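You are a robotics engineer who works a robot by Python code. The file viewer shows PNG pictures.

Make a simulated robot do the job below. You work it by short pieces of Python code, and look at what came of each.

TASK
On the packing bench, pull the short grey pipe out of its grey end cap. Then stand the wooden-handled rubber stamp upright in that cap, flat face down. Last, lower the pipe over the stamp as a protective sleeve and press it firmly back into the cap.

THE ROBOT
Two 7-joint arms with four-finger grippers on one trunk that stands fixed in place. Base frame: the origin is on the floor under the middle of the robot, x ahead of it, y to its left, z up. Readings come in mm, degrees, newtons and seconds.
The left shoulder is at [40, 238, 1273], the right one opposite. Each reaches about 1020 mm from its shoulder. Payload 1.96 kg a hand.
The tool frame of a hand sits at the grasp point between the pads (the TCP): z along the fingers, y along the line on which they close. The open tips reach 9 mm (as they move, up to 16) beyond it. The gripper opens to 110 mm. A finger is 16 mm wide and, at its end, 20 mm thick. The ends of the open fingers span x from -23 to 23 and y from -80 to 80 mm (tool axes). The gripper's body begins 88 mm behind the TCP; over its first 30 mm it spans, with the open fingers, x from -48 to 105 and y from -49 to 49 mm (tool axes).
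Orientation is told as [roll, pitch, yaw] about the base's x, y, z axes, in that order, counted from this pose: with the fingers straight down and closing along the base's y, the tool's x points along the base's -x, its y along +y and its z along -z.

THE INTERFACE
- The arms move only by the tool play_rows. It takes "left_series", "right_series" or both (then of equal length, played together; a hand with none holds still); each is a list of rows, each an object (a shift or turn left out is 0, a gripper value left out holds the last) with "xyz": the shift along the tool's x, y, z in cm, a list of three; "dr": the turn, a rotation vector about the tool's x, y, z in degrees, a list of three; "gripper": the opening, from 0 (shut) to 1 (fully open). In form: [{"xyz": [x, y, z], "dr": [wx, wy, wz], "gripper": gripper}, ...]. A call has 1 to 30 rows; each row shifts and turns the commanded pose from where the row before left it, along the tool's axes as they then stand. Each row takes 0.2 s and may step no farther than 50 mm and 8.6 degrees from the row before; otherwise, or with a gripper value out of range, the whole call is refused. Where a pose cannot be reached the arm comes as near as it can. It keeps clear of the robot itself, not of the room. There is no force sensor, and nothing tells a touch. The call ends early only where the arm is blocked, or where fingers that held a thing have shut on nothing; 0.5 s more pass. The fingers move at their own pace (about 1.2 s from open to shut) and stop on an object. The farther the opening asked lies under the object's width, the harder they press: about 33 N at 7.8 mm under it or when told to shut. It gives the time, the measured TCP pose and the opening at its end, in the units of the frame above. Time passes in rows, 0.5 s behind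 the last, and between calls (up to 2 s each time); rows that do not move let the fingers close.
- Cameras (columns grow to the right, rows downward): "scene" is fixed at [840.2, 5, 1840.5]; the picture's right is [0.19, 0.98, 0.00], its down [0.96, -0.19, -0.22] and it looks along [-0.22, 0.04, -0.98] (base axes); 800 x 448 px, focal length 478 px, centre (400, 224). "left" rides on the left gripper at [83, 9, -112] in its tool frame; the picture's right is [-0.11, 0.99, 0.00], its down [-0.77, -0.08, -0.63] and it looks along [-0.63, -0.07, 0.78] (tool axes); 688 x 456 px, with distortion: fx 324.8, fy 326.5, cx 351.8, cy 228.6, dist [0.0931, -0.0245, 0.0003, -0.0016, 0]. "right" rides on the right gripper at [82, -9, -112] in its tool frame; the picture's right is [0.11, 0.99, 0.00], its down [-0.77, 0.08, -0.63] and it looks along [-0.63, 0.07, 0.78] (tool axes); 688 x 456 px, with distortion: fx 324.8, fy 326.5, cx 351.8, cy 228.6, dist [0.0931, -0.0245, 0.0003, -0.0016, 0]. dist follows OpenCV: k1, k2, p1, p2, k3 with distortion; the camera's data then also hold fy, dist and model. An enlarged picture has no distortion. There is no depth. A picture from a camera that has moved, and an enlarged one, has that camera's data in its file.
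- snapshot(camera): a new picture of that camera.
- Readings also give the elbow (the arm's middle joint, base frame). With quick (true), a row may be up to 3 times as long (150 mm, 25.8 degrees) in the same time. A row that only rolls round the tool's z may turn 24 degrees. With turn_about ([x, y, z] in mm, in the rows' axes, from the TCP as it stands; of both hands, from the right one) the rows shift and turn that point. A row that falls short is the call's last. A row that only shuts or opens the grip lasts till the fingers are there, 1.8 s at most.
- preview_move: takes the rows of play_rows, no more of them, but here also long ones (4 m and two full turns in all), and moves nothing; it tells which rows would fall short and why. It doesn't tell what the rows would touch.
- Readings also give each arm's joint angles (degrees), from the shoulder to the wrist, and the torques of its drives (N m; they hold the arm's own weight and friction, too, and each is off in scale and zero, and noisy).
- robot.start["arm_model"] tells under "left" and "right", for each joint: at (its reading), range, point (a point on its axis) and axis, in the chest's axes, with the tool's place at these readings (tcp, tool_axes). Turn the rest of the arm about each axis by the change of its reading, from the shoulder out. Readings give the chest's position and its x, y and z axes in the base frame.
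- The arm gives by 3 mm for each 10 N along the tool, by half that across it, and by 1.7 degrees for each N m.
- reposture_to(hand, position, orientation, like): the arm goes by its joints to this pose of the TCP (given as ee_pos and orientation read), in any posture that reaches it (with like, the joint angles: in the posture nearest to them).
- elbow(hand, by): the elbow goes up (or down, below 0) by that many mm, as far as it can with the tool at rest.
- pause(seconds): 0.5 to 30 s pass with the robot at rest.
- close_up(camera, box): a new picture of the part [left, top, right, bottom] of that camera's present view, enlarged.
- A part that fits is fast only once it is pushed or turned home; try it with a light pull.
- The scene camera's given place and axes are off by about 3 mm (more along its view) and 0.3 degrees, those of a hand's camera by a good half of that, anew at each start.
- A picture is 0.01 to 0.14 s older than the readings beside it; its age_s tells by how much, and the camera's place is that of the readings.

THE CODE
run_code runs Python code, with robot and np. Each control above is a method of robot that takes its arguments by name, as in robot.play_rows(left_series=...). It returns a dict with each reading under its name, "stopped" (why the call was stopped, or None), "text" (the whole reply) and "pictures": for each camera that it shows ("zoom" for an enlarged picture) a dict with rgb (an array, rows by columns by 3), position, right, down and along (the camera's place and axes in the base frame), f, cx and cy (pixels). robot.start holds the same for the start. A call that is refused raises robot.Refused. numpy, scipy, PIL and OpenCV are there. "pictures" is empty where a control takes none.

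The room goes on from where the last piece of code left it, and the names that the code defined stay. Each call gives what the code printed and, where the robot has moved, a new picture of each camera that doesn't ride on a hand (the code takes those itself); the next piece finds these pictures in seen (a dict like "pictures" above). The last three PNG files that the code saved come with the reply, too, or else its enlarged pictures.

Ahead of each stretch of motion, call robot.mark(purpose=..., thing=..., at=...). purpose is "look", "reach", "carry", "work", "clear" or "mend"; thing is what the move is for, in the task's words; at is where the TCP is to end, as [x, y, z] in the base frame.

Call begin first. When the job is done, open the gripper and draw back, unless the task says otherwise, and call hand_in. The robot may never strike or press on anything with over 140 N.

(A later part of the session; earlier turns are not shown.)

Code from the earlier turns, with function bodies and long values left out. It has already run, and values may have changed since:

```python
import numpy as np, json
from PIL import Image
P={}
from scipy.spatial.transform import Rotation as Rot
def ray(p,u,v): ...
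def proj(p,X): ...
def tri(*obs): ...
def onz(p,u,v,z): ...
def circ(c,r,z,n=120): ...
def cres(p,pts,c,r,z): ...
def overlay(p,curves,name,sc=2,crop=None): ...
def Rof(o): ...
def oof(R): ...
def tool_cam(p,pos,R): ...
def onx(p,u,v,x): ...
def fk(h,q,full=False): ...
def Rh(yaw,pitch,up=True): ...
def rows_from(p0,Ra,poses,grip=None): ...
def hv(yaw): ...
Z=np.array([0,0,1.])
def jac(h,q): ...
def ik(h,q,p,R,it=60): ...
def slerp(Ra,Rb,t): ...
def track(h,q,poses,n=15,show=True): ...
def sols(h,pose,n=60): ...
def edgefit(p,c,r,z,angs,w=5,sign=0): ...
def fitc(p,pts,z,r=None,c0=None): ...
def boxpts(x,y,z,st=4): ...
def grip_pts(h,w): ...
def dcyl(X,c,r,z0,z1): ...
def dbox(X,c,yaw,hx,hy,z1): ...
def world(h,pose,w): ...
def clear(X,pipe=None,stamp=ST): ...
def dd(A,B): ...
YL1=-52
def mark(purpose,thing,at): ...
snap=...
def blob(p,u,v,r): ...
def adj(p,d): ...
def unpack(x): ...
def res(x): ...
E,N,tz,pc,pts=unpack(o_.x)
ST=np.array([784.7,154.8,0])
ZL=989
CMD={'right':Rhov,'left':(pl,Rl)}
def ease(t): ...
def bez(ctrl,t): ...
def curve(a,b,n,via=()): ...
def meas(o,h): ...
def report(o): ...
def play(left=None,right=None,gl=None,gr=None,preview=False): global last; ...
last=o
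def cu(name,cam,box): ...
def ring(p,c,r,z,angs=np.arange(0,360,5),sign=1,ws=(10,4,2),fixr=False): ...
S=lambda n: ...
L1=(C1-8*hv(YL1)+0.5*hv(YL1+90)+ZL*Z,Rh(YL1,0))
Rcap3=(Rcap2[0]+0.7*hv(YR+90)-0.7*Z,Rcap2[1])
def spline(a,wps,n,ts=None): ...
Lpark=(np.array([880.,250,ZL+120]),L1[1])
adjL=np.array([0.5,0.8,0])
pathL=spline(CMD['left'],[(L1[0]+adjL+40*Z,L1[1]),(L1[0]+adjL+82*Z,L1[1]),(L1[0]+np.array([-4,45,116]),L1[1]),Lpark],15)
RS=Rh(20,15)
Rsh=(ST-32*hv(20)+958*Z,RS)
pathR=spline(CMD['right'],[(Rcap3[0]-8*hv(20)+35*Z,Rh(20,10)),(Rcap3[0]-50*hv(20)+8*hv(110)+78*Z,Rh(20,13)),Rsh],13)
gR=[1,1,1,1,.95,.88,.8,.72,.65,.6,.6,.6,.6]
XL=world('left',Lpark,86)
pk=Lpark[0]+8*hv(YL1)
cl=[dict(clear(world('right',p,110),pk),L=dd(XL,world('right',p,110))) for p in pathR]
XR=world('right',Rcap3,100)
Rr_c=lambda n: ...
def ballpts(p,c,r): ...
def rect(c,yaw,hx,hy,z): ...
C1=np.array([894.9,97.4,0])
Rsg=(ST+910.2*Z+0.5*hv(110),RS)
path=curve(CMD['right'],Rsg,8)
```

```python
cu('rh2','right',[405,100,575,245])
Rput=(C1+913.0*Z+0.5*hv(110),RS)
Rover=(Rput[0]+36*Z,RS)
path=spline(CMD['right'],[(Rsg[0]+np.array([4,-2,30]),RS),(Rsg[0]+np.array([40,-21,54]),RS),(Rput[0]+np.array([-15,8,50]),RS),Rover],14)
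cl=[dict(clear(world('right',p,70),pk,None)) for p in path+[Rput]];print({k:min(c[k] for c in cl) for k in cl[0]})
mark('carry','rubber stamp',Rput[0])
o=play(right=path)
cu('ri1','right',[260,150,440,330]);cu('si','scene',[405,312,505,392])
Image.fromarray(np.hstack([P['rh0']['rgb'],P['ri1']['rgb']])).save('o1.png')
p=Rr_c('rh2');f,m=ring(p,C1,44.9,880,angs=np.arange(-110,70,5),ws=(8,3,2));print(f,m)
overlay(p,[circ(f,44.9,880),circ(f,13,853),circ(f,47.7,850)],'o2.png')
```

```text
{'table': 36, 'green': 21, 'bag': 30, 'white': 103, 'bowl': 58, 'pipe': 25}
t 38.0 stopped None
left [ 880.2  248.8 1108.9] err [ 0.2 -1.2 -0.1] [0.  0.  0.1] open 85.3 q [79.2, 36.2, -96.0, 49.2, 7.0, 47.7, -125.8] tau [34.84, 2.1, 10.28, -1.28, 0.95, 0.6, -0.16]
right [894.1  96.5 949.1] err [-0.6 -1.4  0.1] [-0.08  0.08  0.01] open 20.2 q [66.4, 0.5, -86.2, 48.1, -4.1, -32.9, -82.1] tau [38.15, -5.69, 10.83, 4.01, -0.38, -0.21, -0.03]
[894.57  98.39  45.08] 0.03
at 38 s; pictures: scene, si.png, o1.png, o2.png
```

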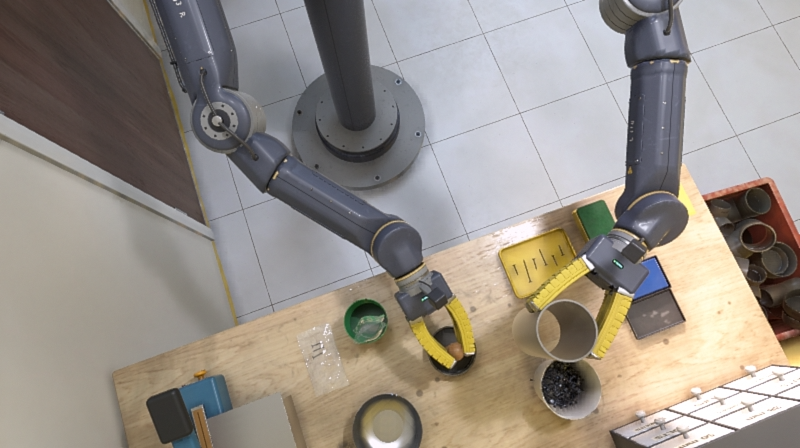

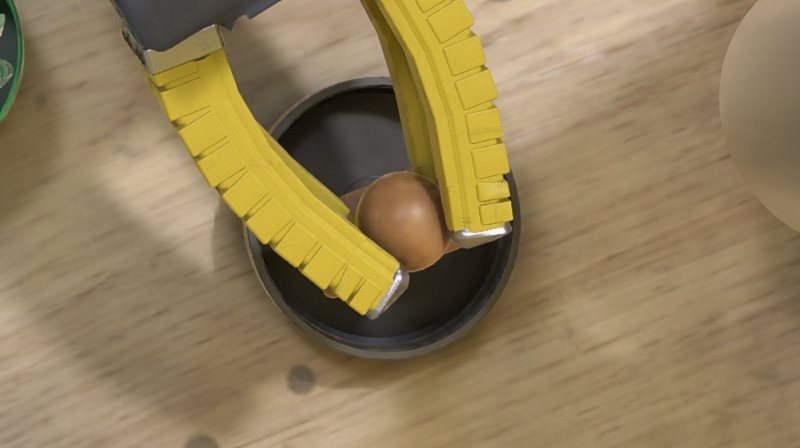

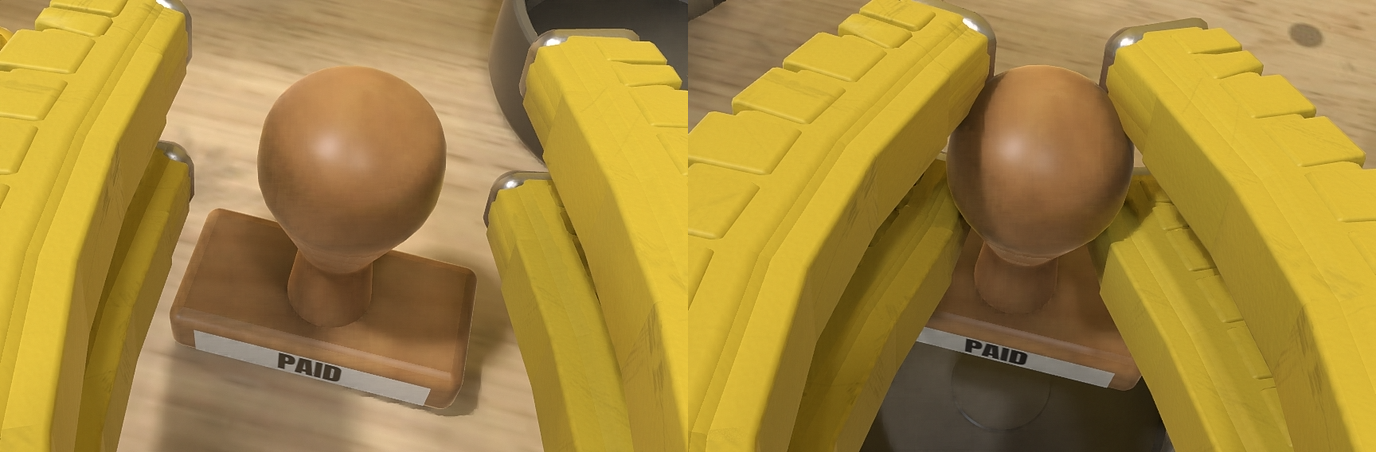

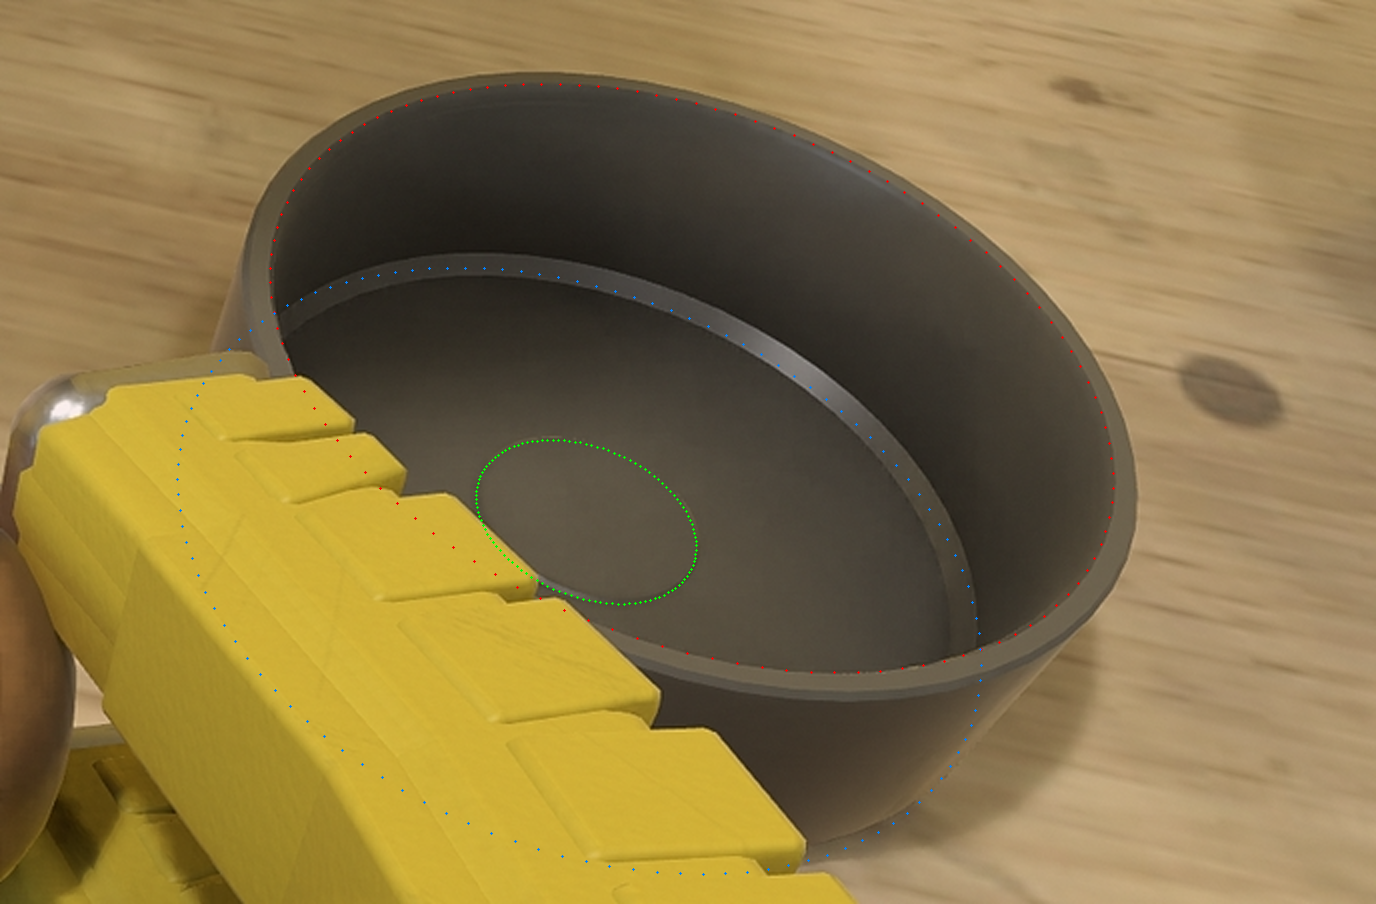

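```python
b=onz(S('si'),404.5,221.5,948.5);print('ball',b)
RS2=Rh(20,19.2)
corr=np.clip(C1-b,-2,2)*[1,1,0]*0.7
Rput=(C1+913.0*Z+0.5*hv(110)+corr,RS2)
n=9;path=[(Rover[0]+(Rput[0]-Rover[0])*ease(t),slerp(RS,RS2,ease(min(1,t*1.5)))) for t in np.linspace(0,1,n+1)[1:]]
o=play(right=path)
cu('rj1','right',[260,150,440,330]);cu('sj','scene',[405,312,505,392]);snap('rj','right')
print('cap',ring(S('sj'),C1,47.9,880,angs=np.arange(10,80,3),ws=(3,2),fixr=True))
overlay(Rr_c('rj1'),[ballpts(Rr_c('rj1'),C1+913.2*Z,15.8),rect(C1,9.5,15,31,869),rect(C1,9.5,14,29,853),circ(C1,44.9,880)],'o1.png')
```

```text
ball [893.82160636  97.11333661 948.5       ]
t 40.0 stopped None
left [ 880.1  248.9 1109. ] err [ 0.1 -1.1  0. ] [0.06 0.08 0.1 ] open 85.3 q [79.2, 36.2, -96.0, 49.2, 7.0, 47.7, -125.8] tau [34.24, 2.72, 10.35, -0.27, 1.03, 0.63, -0.11]
right [895.4  98.4 916. ] err [-0.1  0.3  3. ] [-0.21 -0.19  0.14] open 20.2 q [66.3, -2.1, -89.1, 41.7, 0.2, -28.9, -85.2] tau [32.06, -6.78, 7.83, 2.97, -0.1, 0.17, 0.1]
cap (array([896. ,  96.4]), 0.33)
at 40 s; pictures: scene, sj.png, rj.png, o1.png
```

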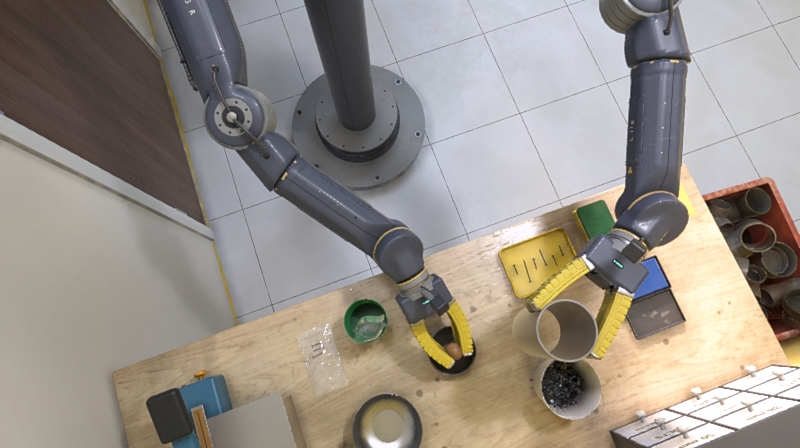

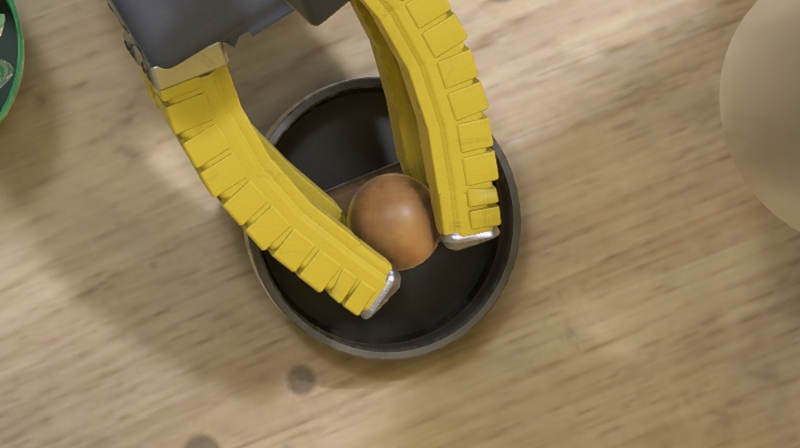

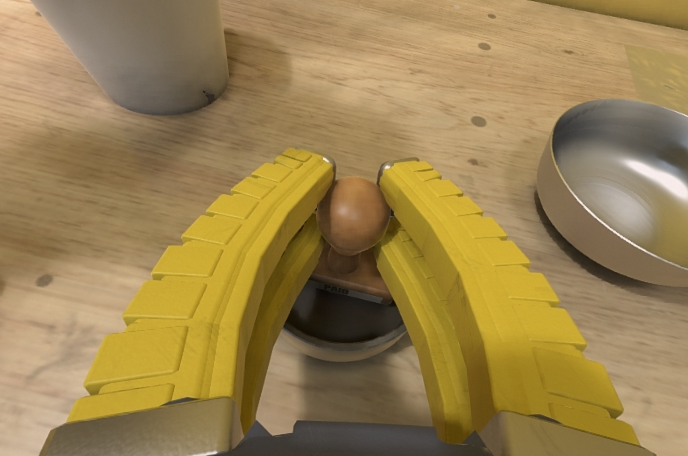

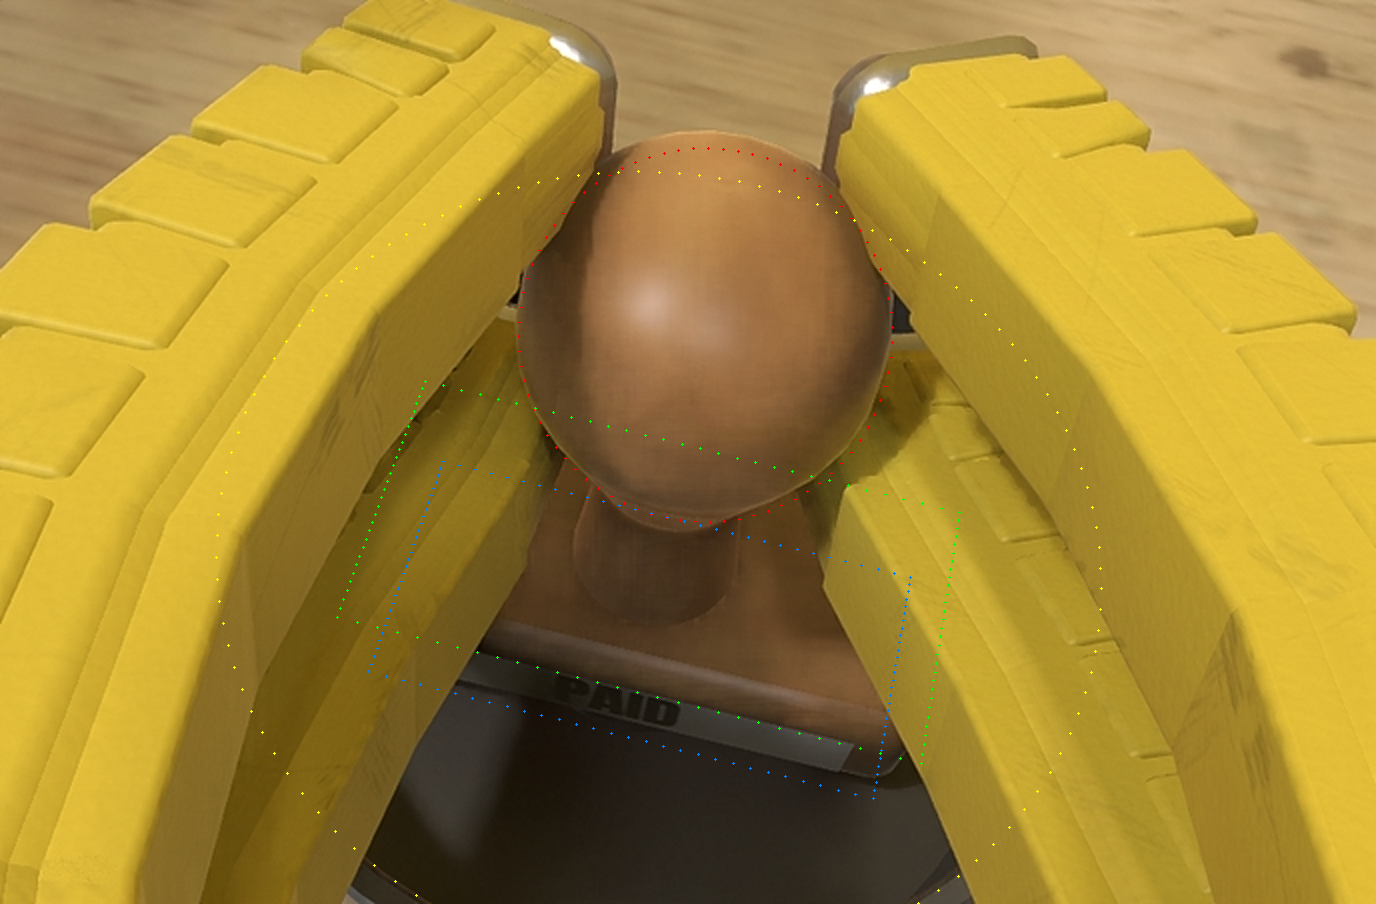

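```python
Rback=(C1-108*hv(20)+6*hv(110)+948*Z,Rh(20,8))
Rrel=(Rput[0]+1.5*Z,RS2)
path=curve(Rrel,Rback,10,via=[Rrel[0]-45*hv(20)+22*Z])
cl=[dict(clear(world('right',p,105),pk,None)) for p in path];print({k:min(c[k] for c in cl) for k in cl[0]},dd(world('right',Rback,100),world('left',(L1[0]-8*Z,L1[1]),100)))
mark('clear','rubber stamp',Rback[0])
o=play(right=[Rrel]*4+path,gr=[.6]*4+[.6,.6,.6,.65,.7,.75,.8,.8,.8,.8])
cu('sk','scene',[405,312,505,392]);snap('rk','right');cu('rk1','right',[260,110,440,270])
print('cap inner',ring(S('sk'),C1,44.9,880,ws=(4,2,2)))
overlay(S('sk'),[ballpts(S('sk'),C1+913.2*Z,15.8),rect(C1,9.5,15,31,869),circ(C1,41.6,869)],'o1.png',3,[220,50,560,390])
```

```text
{'table': 41, 'green': 3, 'bag': 9, 'white': 100, 'bowl': 44, 'pipe': 44} 14
t 43.3 stopped None
left [ 880.2  248.8 1108.8] err [ 0.2 -1.2 -0.2] [ 0.12  0.16 -0.  ] open 85.3 q [79.2, 36.2, -96.0, 49.2, 7.0, 47.6, -125.7] tau [34.93, 1.96, 9.8, -0.19, 0.98, 0.63, -0.06]
right [790.8  65.9 950.2] err [-0.6 -0.2  2.2] [-0.26  0.22 -0.19] open 88.7 q [57.1, 13.1, -82.2, 78.6, -12.5, -52.4, -75.4] tau [31.34, -4.87, 11.45, 5.61, -0.88, -0.23, 0.03]
cap inner (array([894.81,  97.42,  44.92]), 0.06)
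at 43 s; pictures: scene, rk.png, rk1.png, o1.png
```

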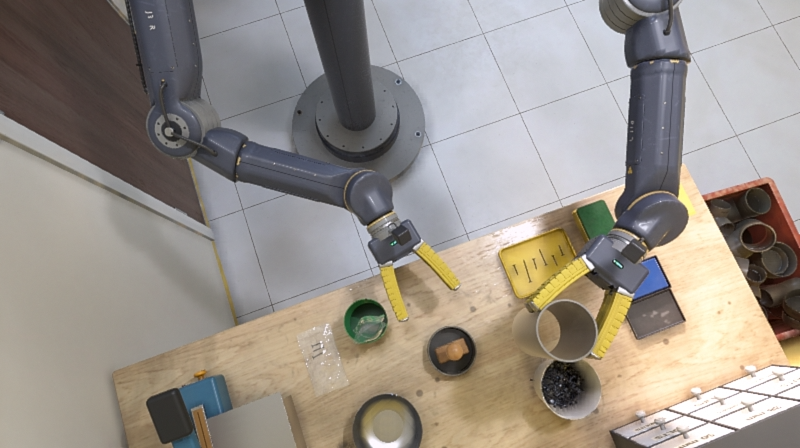

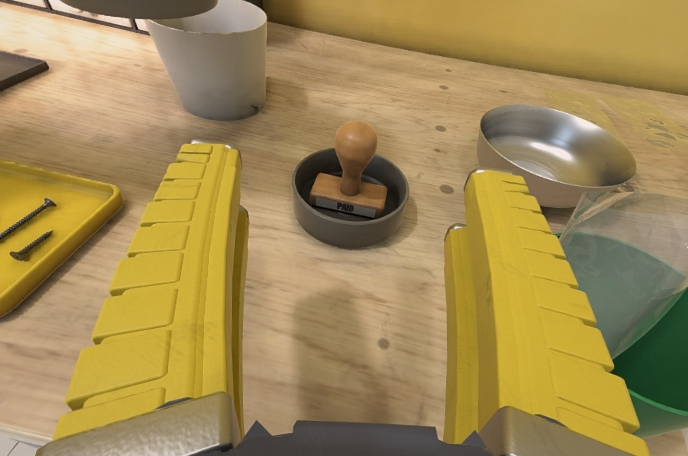

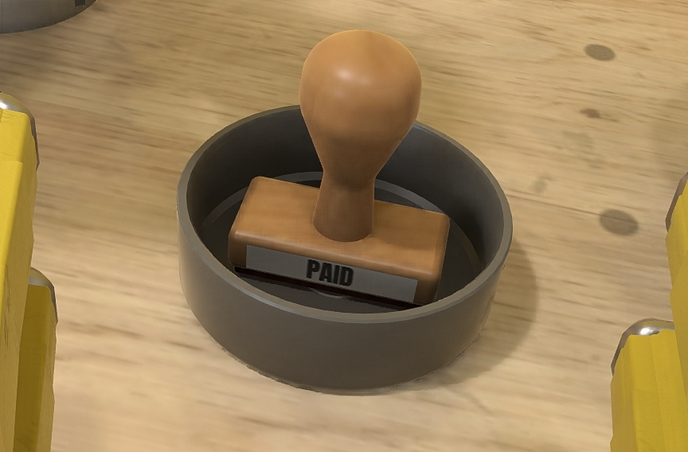

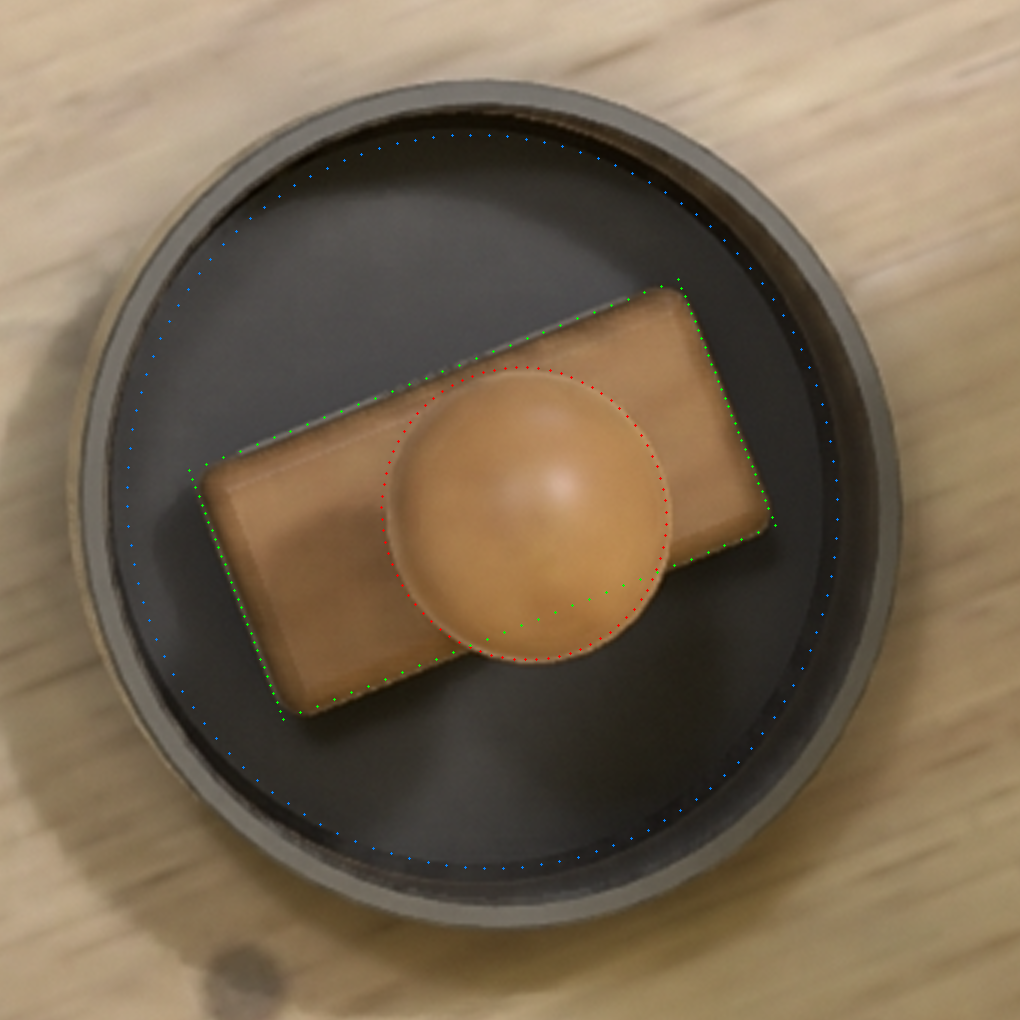

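```python
C1=np.array([894.8,97.4,0])
Lh=(L1[0]+31*Z,L1[1])
pathL=spline(CMD['left'],[(L1[0]+np.array([-3,40,116]),L1[1]),(L1[0]+np.array([0,3,92]),L1[1]),(L1[0]+62*Z,L1[1]),Lh],16)
print(min(dd(world('right',Rback,95),world('left',p,95)) for p in pathL))
mark('carry','short grey pipe',L1[0])
o=play(left=pathL)
cu('sl','scene',[405,312,505,392]);cu('rl1','right',[260,110,440,270]);cu('ll2','left',[270,320,470,450])
print('pipe top',ring(S('sl'),C1,41.68,1015.2+31))
```

```text
26
t 46.9 stopped None
left [ 890.7  103.3 1020.1] err [ 0.2 -0.9  0.1] [ 0.07  0.07 -0.1 ] open 85.3 q [70.4, 22.2, -90.1, 43.3, 11.3, 39.9, -133.9] tau [37.05, 1.79, 9.11, 0.6, 0.97, 0.82, -0.23]
right [790.6  66.1 949.7] err [-0.8  0.   1.7] [-0.21  0.13 -0.29] open 88.7 q [57.0, 13.0, -82.2, 78.5, -12.5, -52.3, -75.3] tau [31.78, -4.86, 12.31, 6.44, -0.7, -0.2, -0.05]
pipe top (array([895.59,  95.91,  41.65]), 0.02)
at 47 s; pictures: scene, sl.png, rl1.png, ll2.png
```

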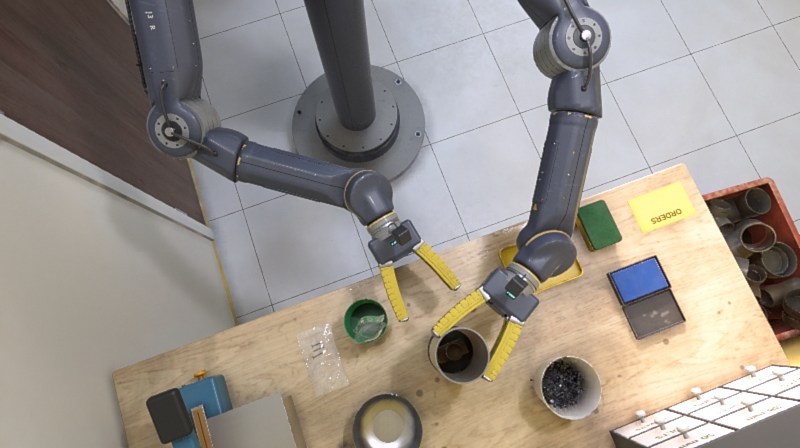

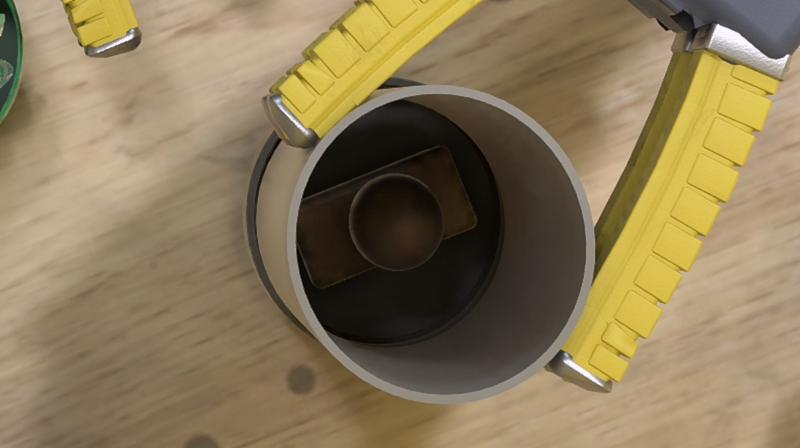

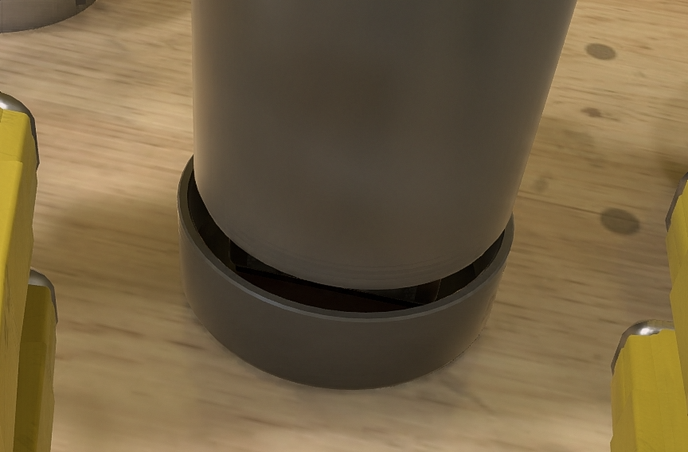

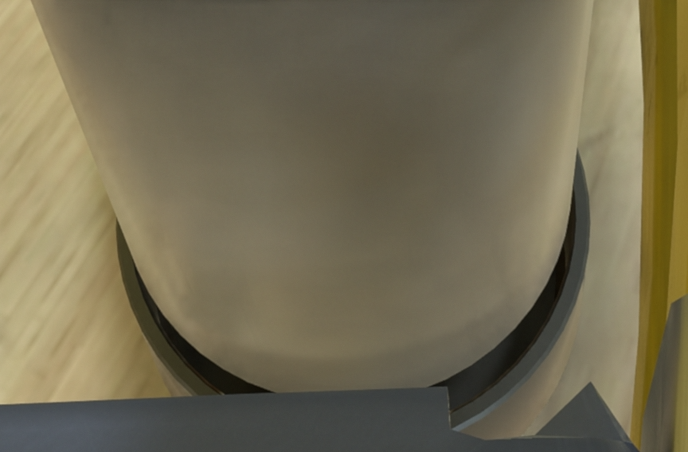

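```python
cu('rl2','right',[285,160,420,250])
p=Rr_c('rl2')
capR,m=ring(p,C1,44.92,880,angs=np.arange(125,280,4),ws=(8,3,2),fixr=True);print('cap R',capR,m)
for zb in(883,884,885,886,887):
    f,m=ring(p,capR+[0.8,-1.5],44.25,zb,angs=np.arange(135,268,4),sign=-1,ws=(7,3,2),fixr=True);print(zb,'R',f-capR,m)
overlay(p,[circ(capR,44.92,880),circ(f,44.25,zb)],'o1.png')
p=adj(P['ll2'],E['L']);an=np.r_[np.arange(55,95,3),np.arange(160,205,3)]
capL,m=ring(p,C1+[1,2,0],44.92,880,angs=an,ws=(5,3,2),fixr=True);print('cap L',capL,m)
for zb in(884,885,886):
    f,m=ring(p,capL+[0.8,-1.5],44.25,zb,angs=np.r_[np.arange(62,105,3),np.arange(150,200,3)],sign=-1,ws=(5,3,2),fixr=True);print(zb,'L',f-capL,m)
overlay(p,[circ(capL,44.92,880),circ(f,44.25,zb)],'o2.png')
p=S('sl')
f,m=ring(p,C1+[.8,-1.5,0],44.25,885,angs=np.arange(238,312,3),sign=-1,ws=(3,2),fixr=True);print('S outer',f-C1[:2],m)
f2,m=ring(p,C1+[.8,-1.5,0],41.68,885,angs=np.arange(-30,100,3),sign=1,ws=(3,2),fixr=True);print('S inner',f2-C1[:2],m)
```

```text
cap R [894.54  98.2 ] 0.05
883 R [ 1.59 -1.58] 0.26
884 R [ 1.39 -1.13] 0.24
885 R [ 2.2  -1.89] 0.11
886 R [ 2.1  -0.88] 0.18
887 R [ 1.13 -0.97] 0.22
cap L [894.97  98.6 ] 0.02
884 L [ 1.98 -1.81] 0.15
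885 L [ 2.03 -1.71] 0.13
886 L [ 1.84 -1.52] 0.15
S outer [ 1.42 -0.8 ] 0.05
S inner [ 1.19 -0.73] 0.05
at 47 s; pictures: rl2.png, o1.png, o2.png
```

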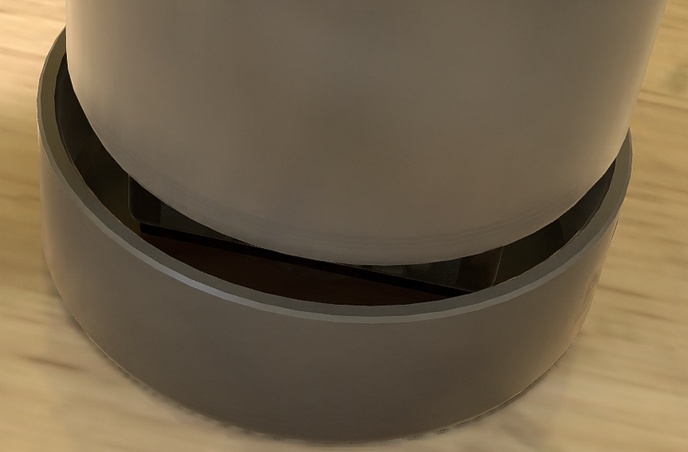

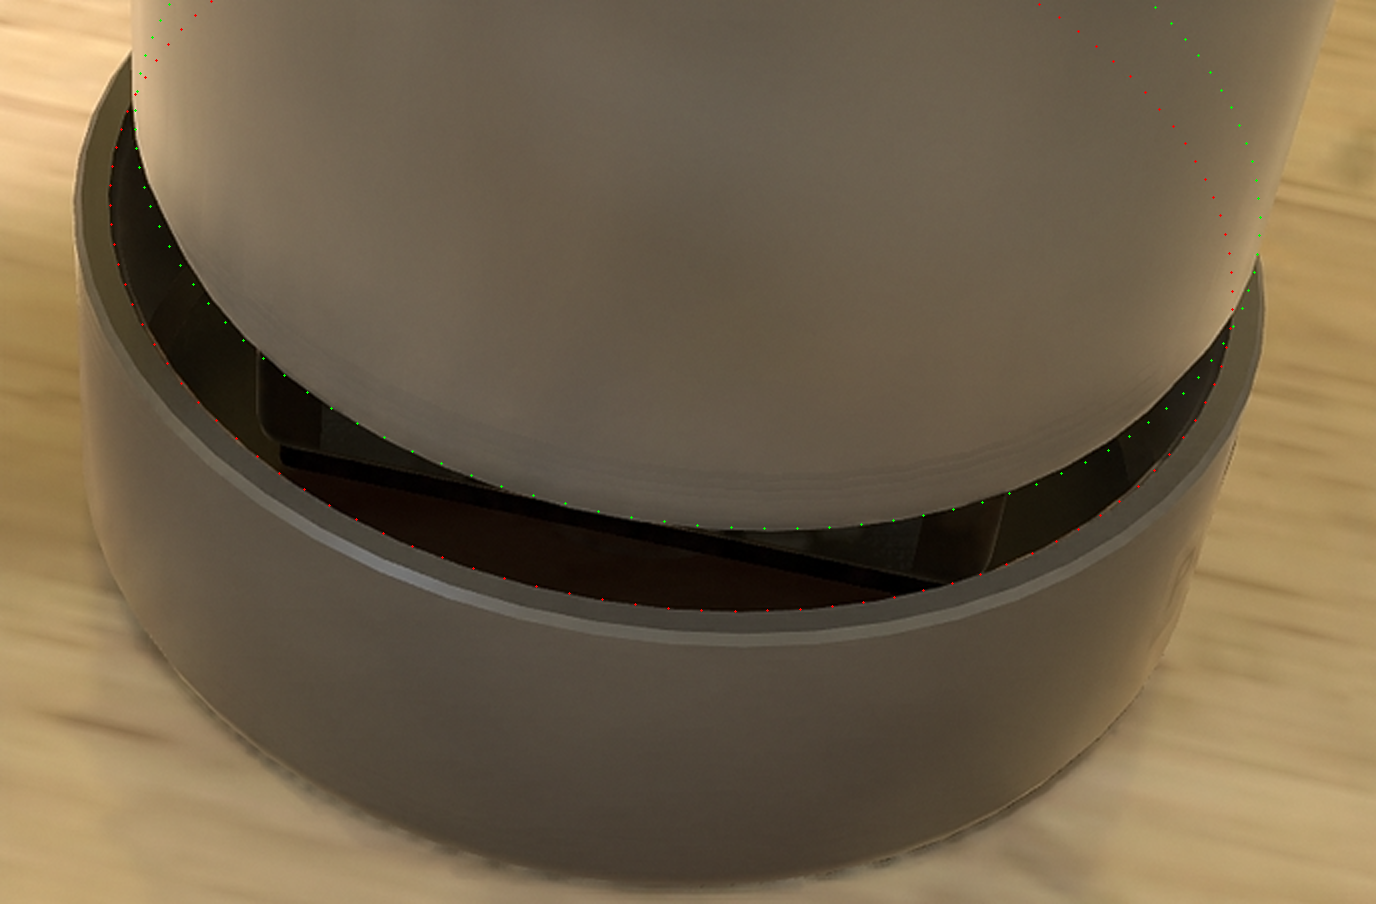

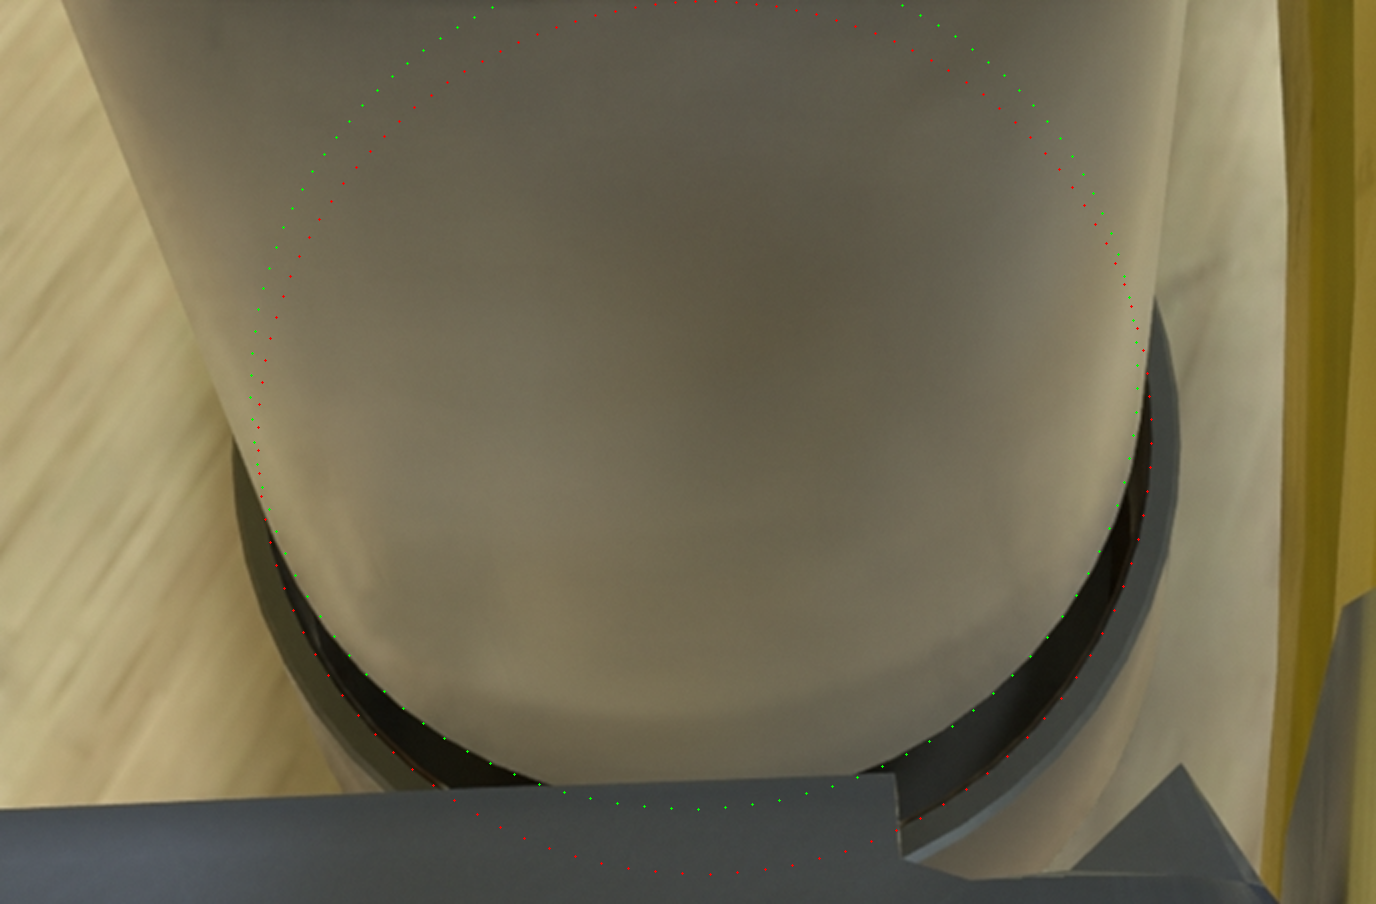

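```python
L2=(L1[0]+np.array([-1.3,0.95,0]),L1[1])
mark('work','short grey pipe',L2[0])
o=play(left=[(L2[0]+dz*Z,L2[1]) for dz in(30.5,29.5,28,26,23.5,21,19)])
cu('sm','scene',[405,312,505,392]);cu('rm1','right',[260,110,440,270]);cu('lm2','left',[270,320,470,450])
print('pipe top',ring(S('sm'),C1,41.68,1015.2+19))
```

```text
t 48.6 stopped None
left [ 890.6  105.7 1007.3] err [ 1.4  0.5 -0.7] [-0.01  0.1   0.2 ] open 85.3 q [69.5, 21.9, -89.7, 42.1, 10.7, 41.0, -134.7] tau [36.58, 1.45, 8.35, 0.67, 0.56, 0.75, -0.09]
right [790.6  66.2 949.7] err [-0.8  0.1  1.7] [-0.24  0.23 -0.09] open 88.7 q [57.0, 13.0, -82.2, 78.5, -12.5, -52.3, -75.3] tau [32.61, -4.62, 12.8, 6.03, -0.68, -0.32, -0.01]
pipe top (array([894.  ,  97.98,  41.73]), 0.02)
at 49 s; pictures: scene, sm.png, rm1.png, lm2.png
```

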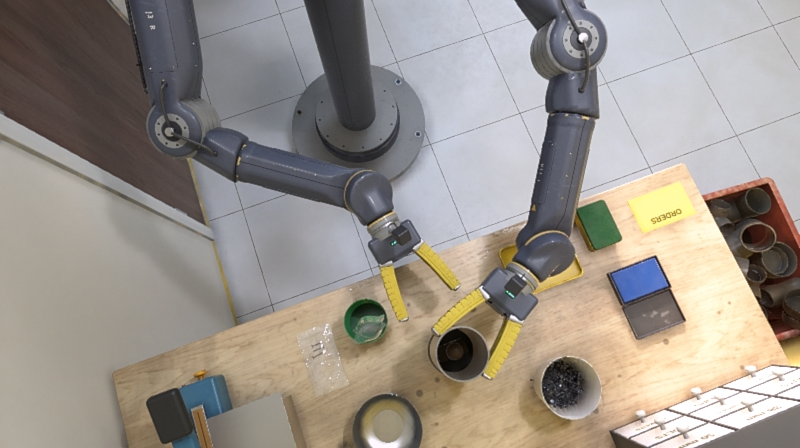

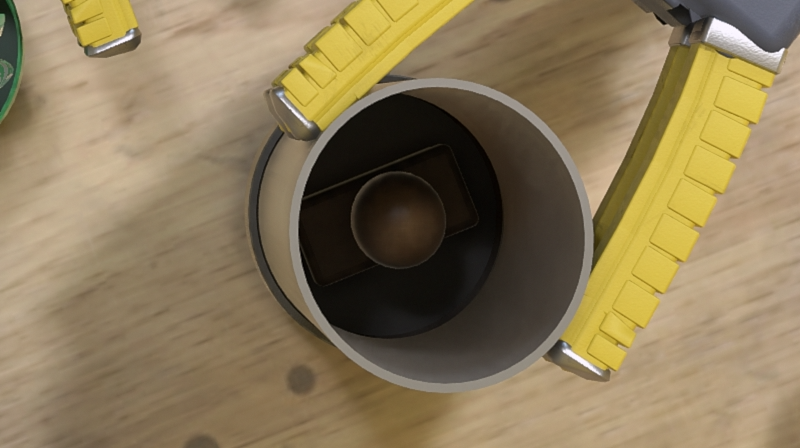

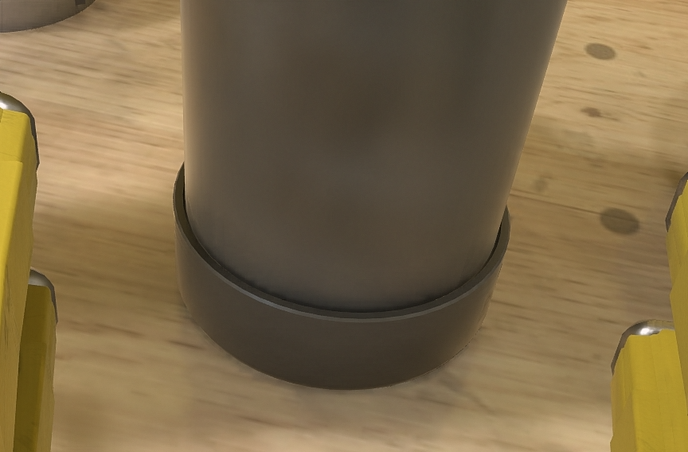

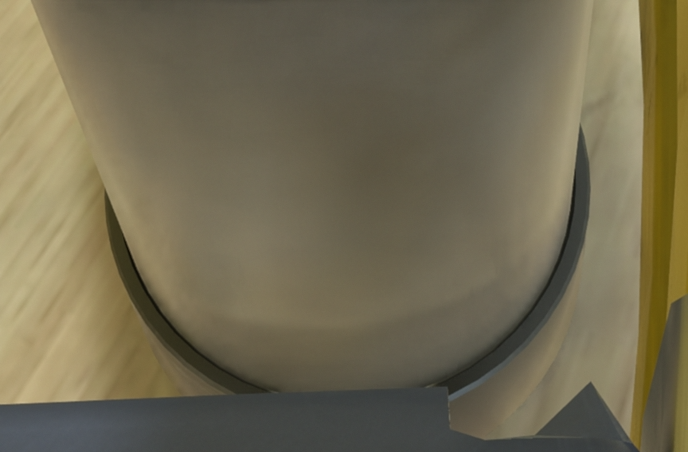

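```python
tau0=np.array(last['left_joint torques'])
def force(o,h,t0):
    _,_,J,_=jac(h,o[h+'_joint angles']);Jv=J[:3]/1000
    return np.linalg.lstsq(Jv.T,np.array(o[h+'_joint torques'])-t0,rcond=None)[0].round(1)
Lp=(L2[0]-7*Z,L2[1])
o=play(left=curve(CMD['left'],Lp,8))
print('force',force(o,'left',tau0))
cu('sn','scene',[405,312,505,392]);cu('rn1','right',[260,110,440,270]);cu('ln1','left',[215,95,475,240]);cu('ln2','left',[270,320,470,450])
print('pipe top',ring(S('sn'),C1,41.68,1015.2))
Image.fromarray(np.vstack([np.hstack([P['lref']['rgb'],P['ln1']['rgb']]),np.hstack([P['lref2']['rgb'],P['ln2']['rgb']])])).save('o1.png')
```

```text
t 50.5 stopped None
left [891.6 105.  988.6] err [ 2.4 -0.2  6.6] [-0.21  0.21  0.1 ] open 85.3 q [68.0, 19.5, -89.5, 36.7, 9.1, 45.0, -135.7] tau [25.7, 1.55, 3.22, -0.95, -0.59, -1.35, -0.41]
right [791.1  66.3 949.7] err [-0.3  0.2  1.7] [-0.24  0.23 -0.09] open 88.7 q [57.0, 13.0, -82.2, 78.5, -12.5, -52.3, -75.3] tau [32.33, -4.7, 11.82, 6.53, -0.82, -0.2, 0.06]
force [  3.2  -1.  -13.8]
pipe top (array([895.11,  98.43,  41.66]), 0.02)
at 51 s; pictures: scene, ln1.png, ln2.png, o1.png
```

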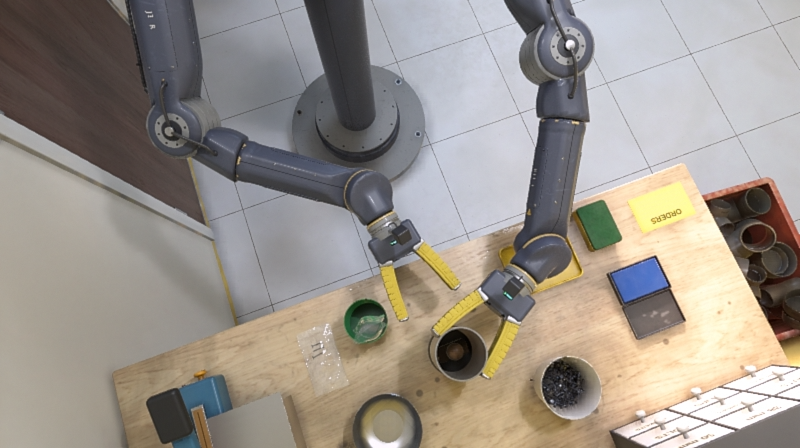

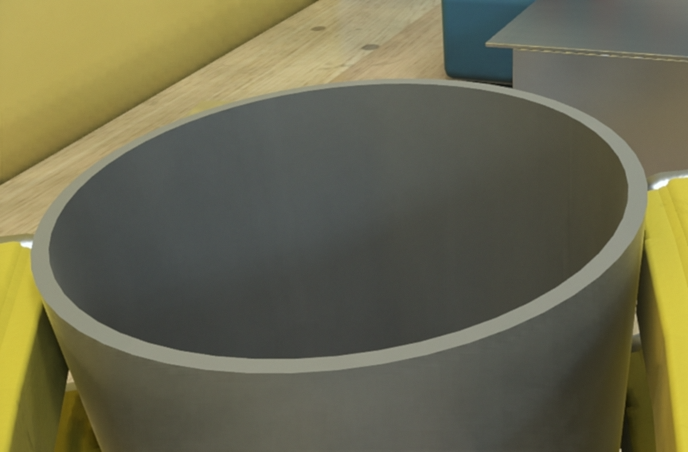

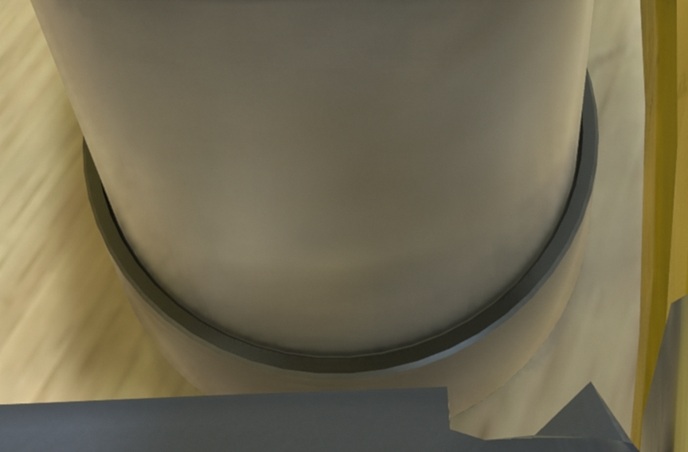

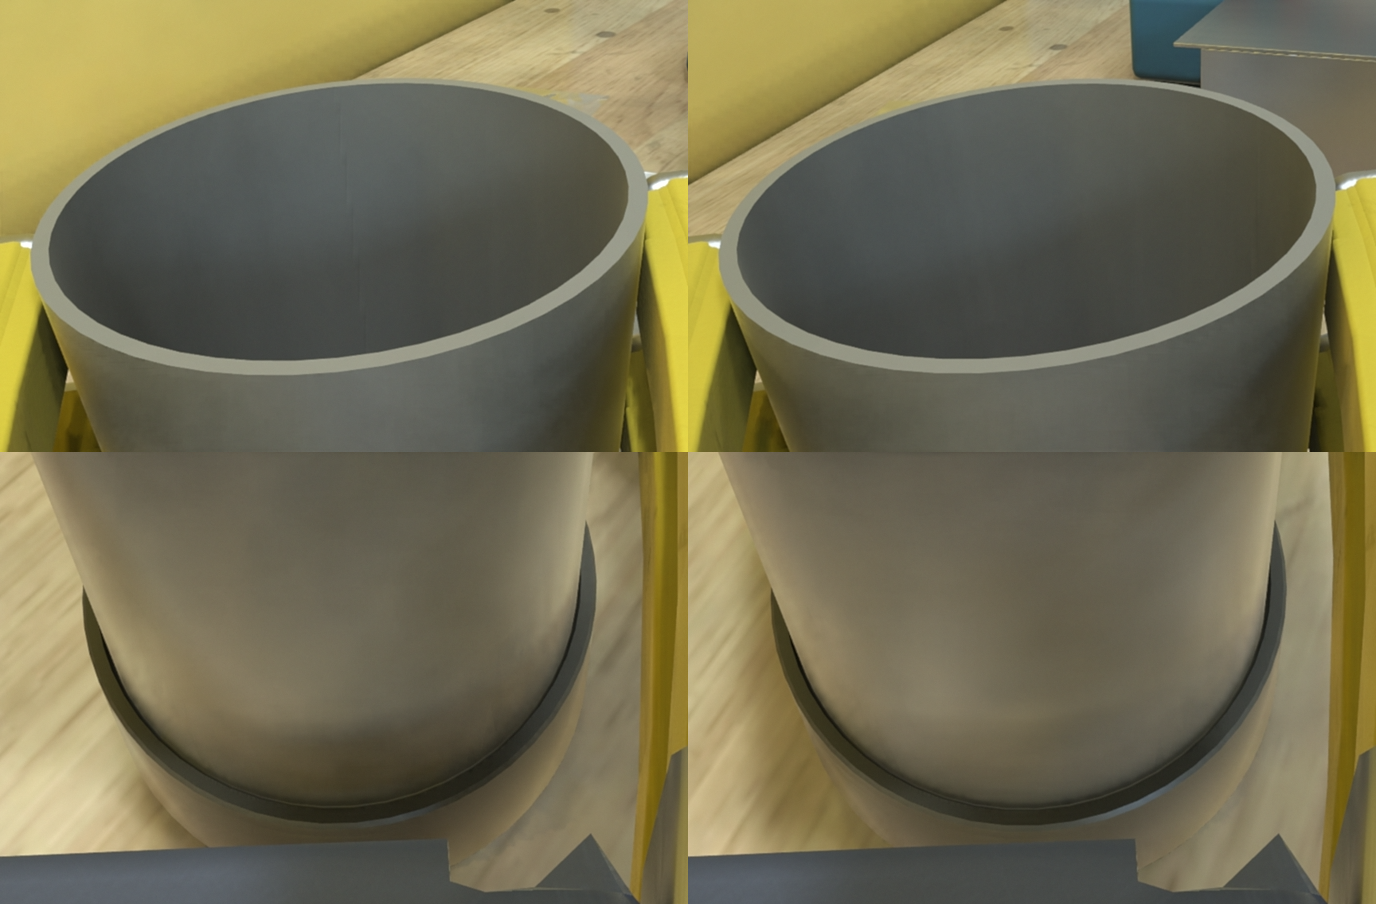

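```python
Lp2=(L2[0]-15*Z,L2[1])
o=play(left=curve(CMD['left'],Lp2,4))
print('force',force(o,'left',tau0))
cu('lo2','left',[270,320,470,450]);cu('ro1','right',[260,110,440,270])
Lup=(L2[0]+8*Z+np.array([0.5,0,0]),L2[1])
mark('work','short grey pipe (light pull)',Lup[0])
o=play(left=[(L2[0]+dz*Z,L2[1]) for dz in(-12,-7,-2,1.5,4.5,7)]+[Lup])
cu('sp','scene',[405,312,505,392]);cu('rp1','right',[260,110,440,270]);cu('lp1','left',[215,95,475,240]);cu('lp2','left',[270,320,470,450])
Image.fromarray(P['sp']['rgb']).save('o3.png')
Image.fromarray(np.vstack([np.hstack([P['lref']['rgb'],P['lp1']['rgb']]),np.hstack([P['lref2']['rgb'],P['lp2']['rgb']])])).save('o1.png')
Image.fromarray(np.hstack([P['ro1']['rgb'],P['rp1']['rgb']])).save('o2.png')
```

```text
t 51.5 stopped None
left [891.7 105.9 987.6] err [ 2.5  0.7 13.6] [-0.48 -0.13  0.  ] open 85.6 q [67.7, 19.1, -89.1, 35.7, 8.8, 46.0, -136.3] tau [15.55, 1.58, -1.61, -0.78, -2.07, -3.0, -0.26]
right [790.7  66.5 950.1] err [-0.7  0.4  2.1] [-0.23  0.13 -0.19] open 88.7 q [57.0, 13.0, -82.2, 78.5, -12.5, -52.3, -75.4] tau [32.68, -3.98, 12.4, 5.68, -0.75, -0.15, -0.12]
force [ -0.2  -1.3 -24.6]
t 53.2 stopped None
left [889.5 105.  996. ] err [-0.2 -0.2 -1. ] [0.1  0.17 0.1 ] open 85.1 q [68.4, 20.7, -88.7, 39.6, 8.9, 42.7, -134.9] tau [37.44, 0.94, 9.34, 0.33, 0.89, 1.04, -0.21]
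right [791.6  66.6 949.2] err [0.2 0.5 1.2] [-0.18  0.04 -0.19] open 88.7 q [57.0, 13.0, -82.2, 78.5, -12.6, -52.3, -75.4] tau [31.67, -3.87, 12.04, 6.65, -0.7, -0.27, -0.05]
at 53 s; pictures: scene, o3.png, o1.png, o2.png
```

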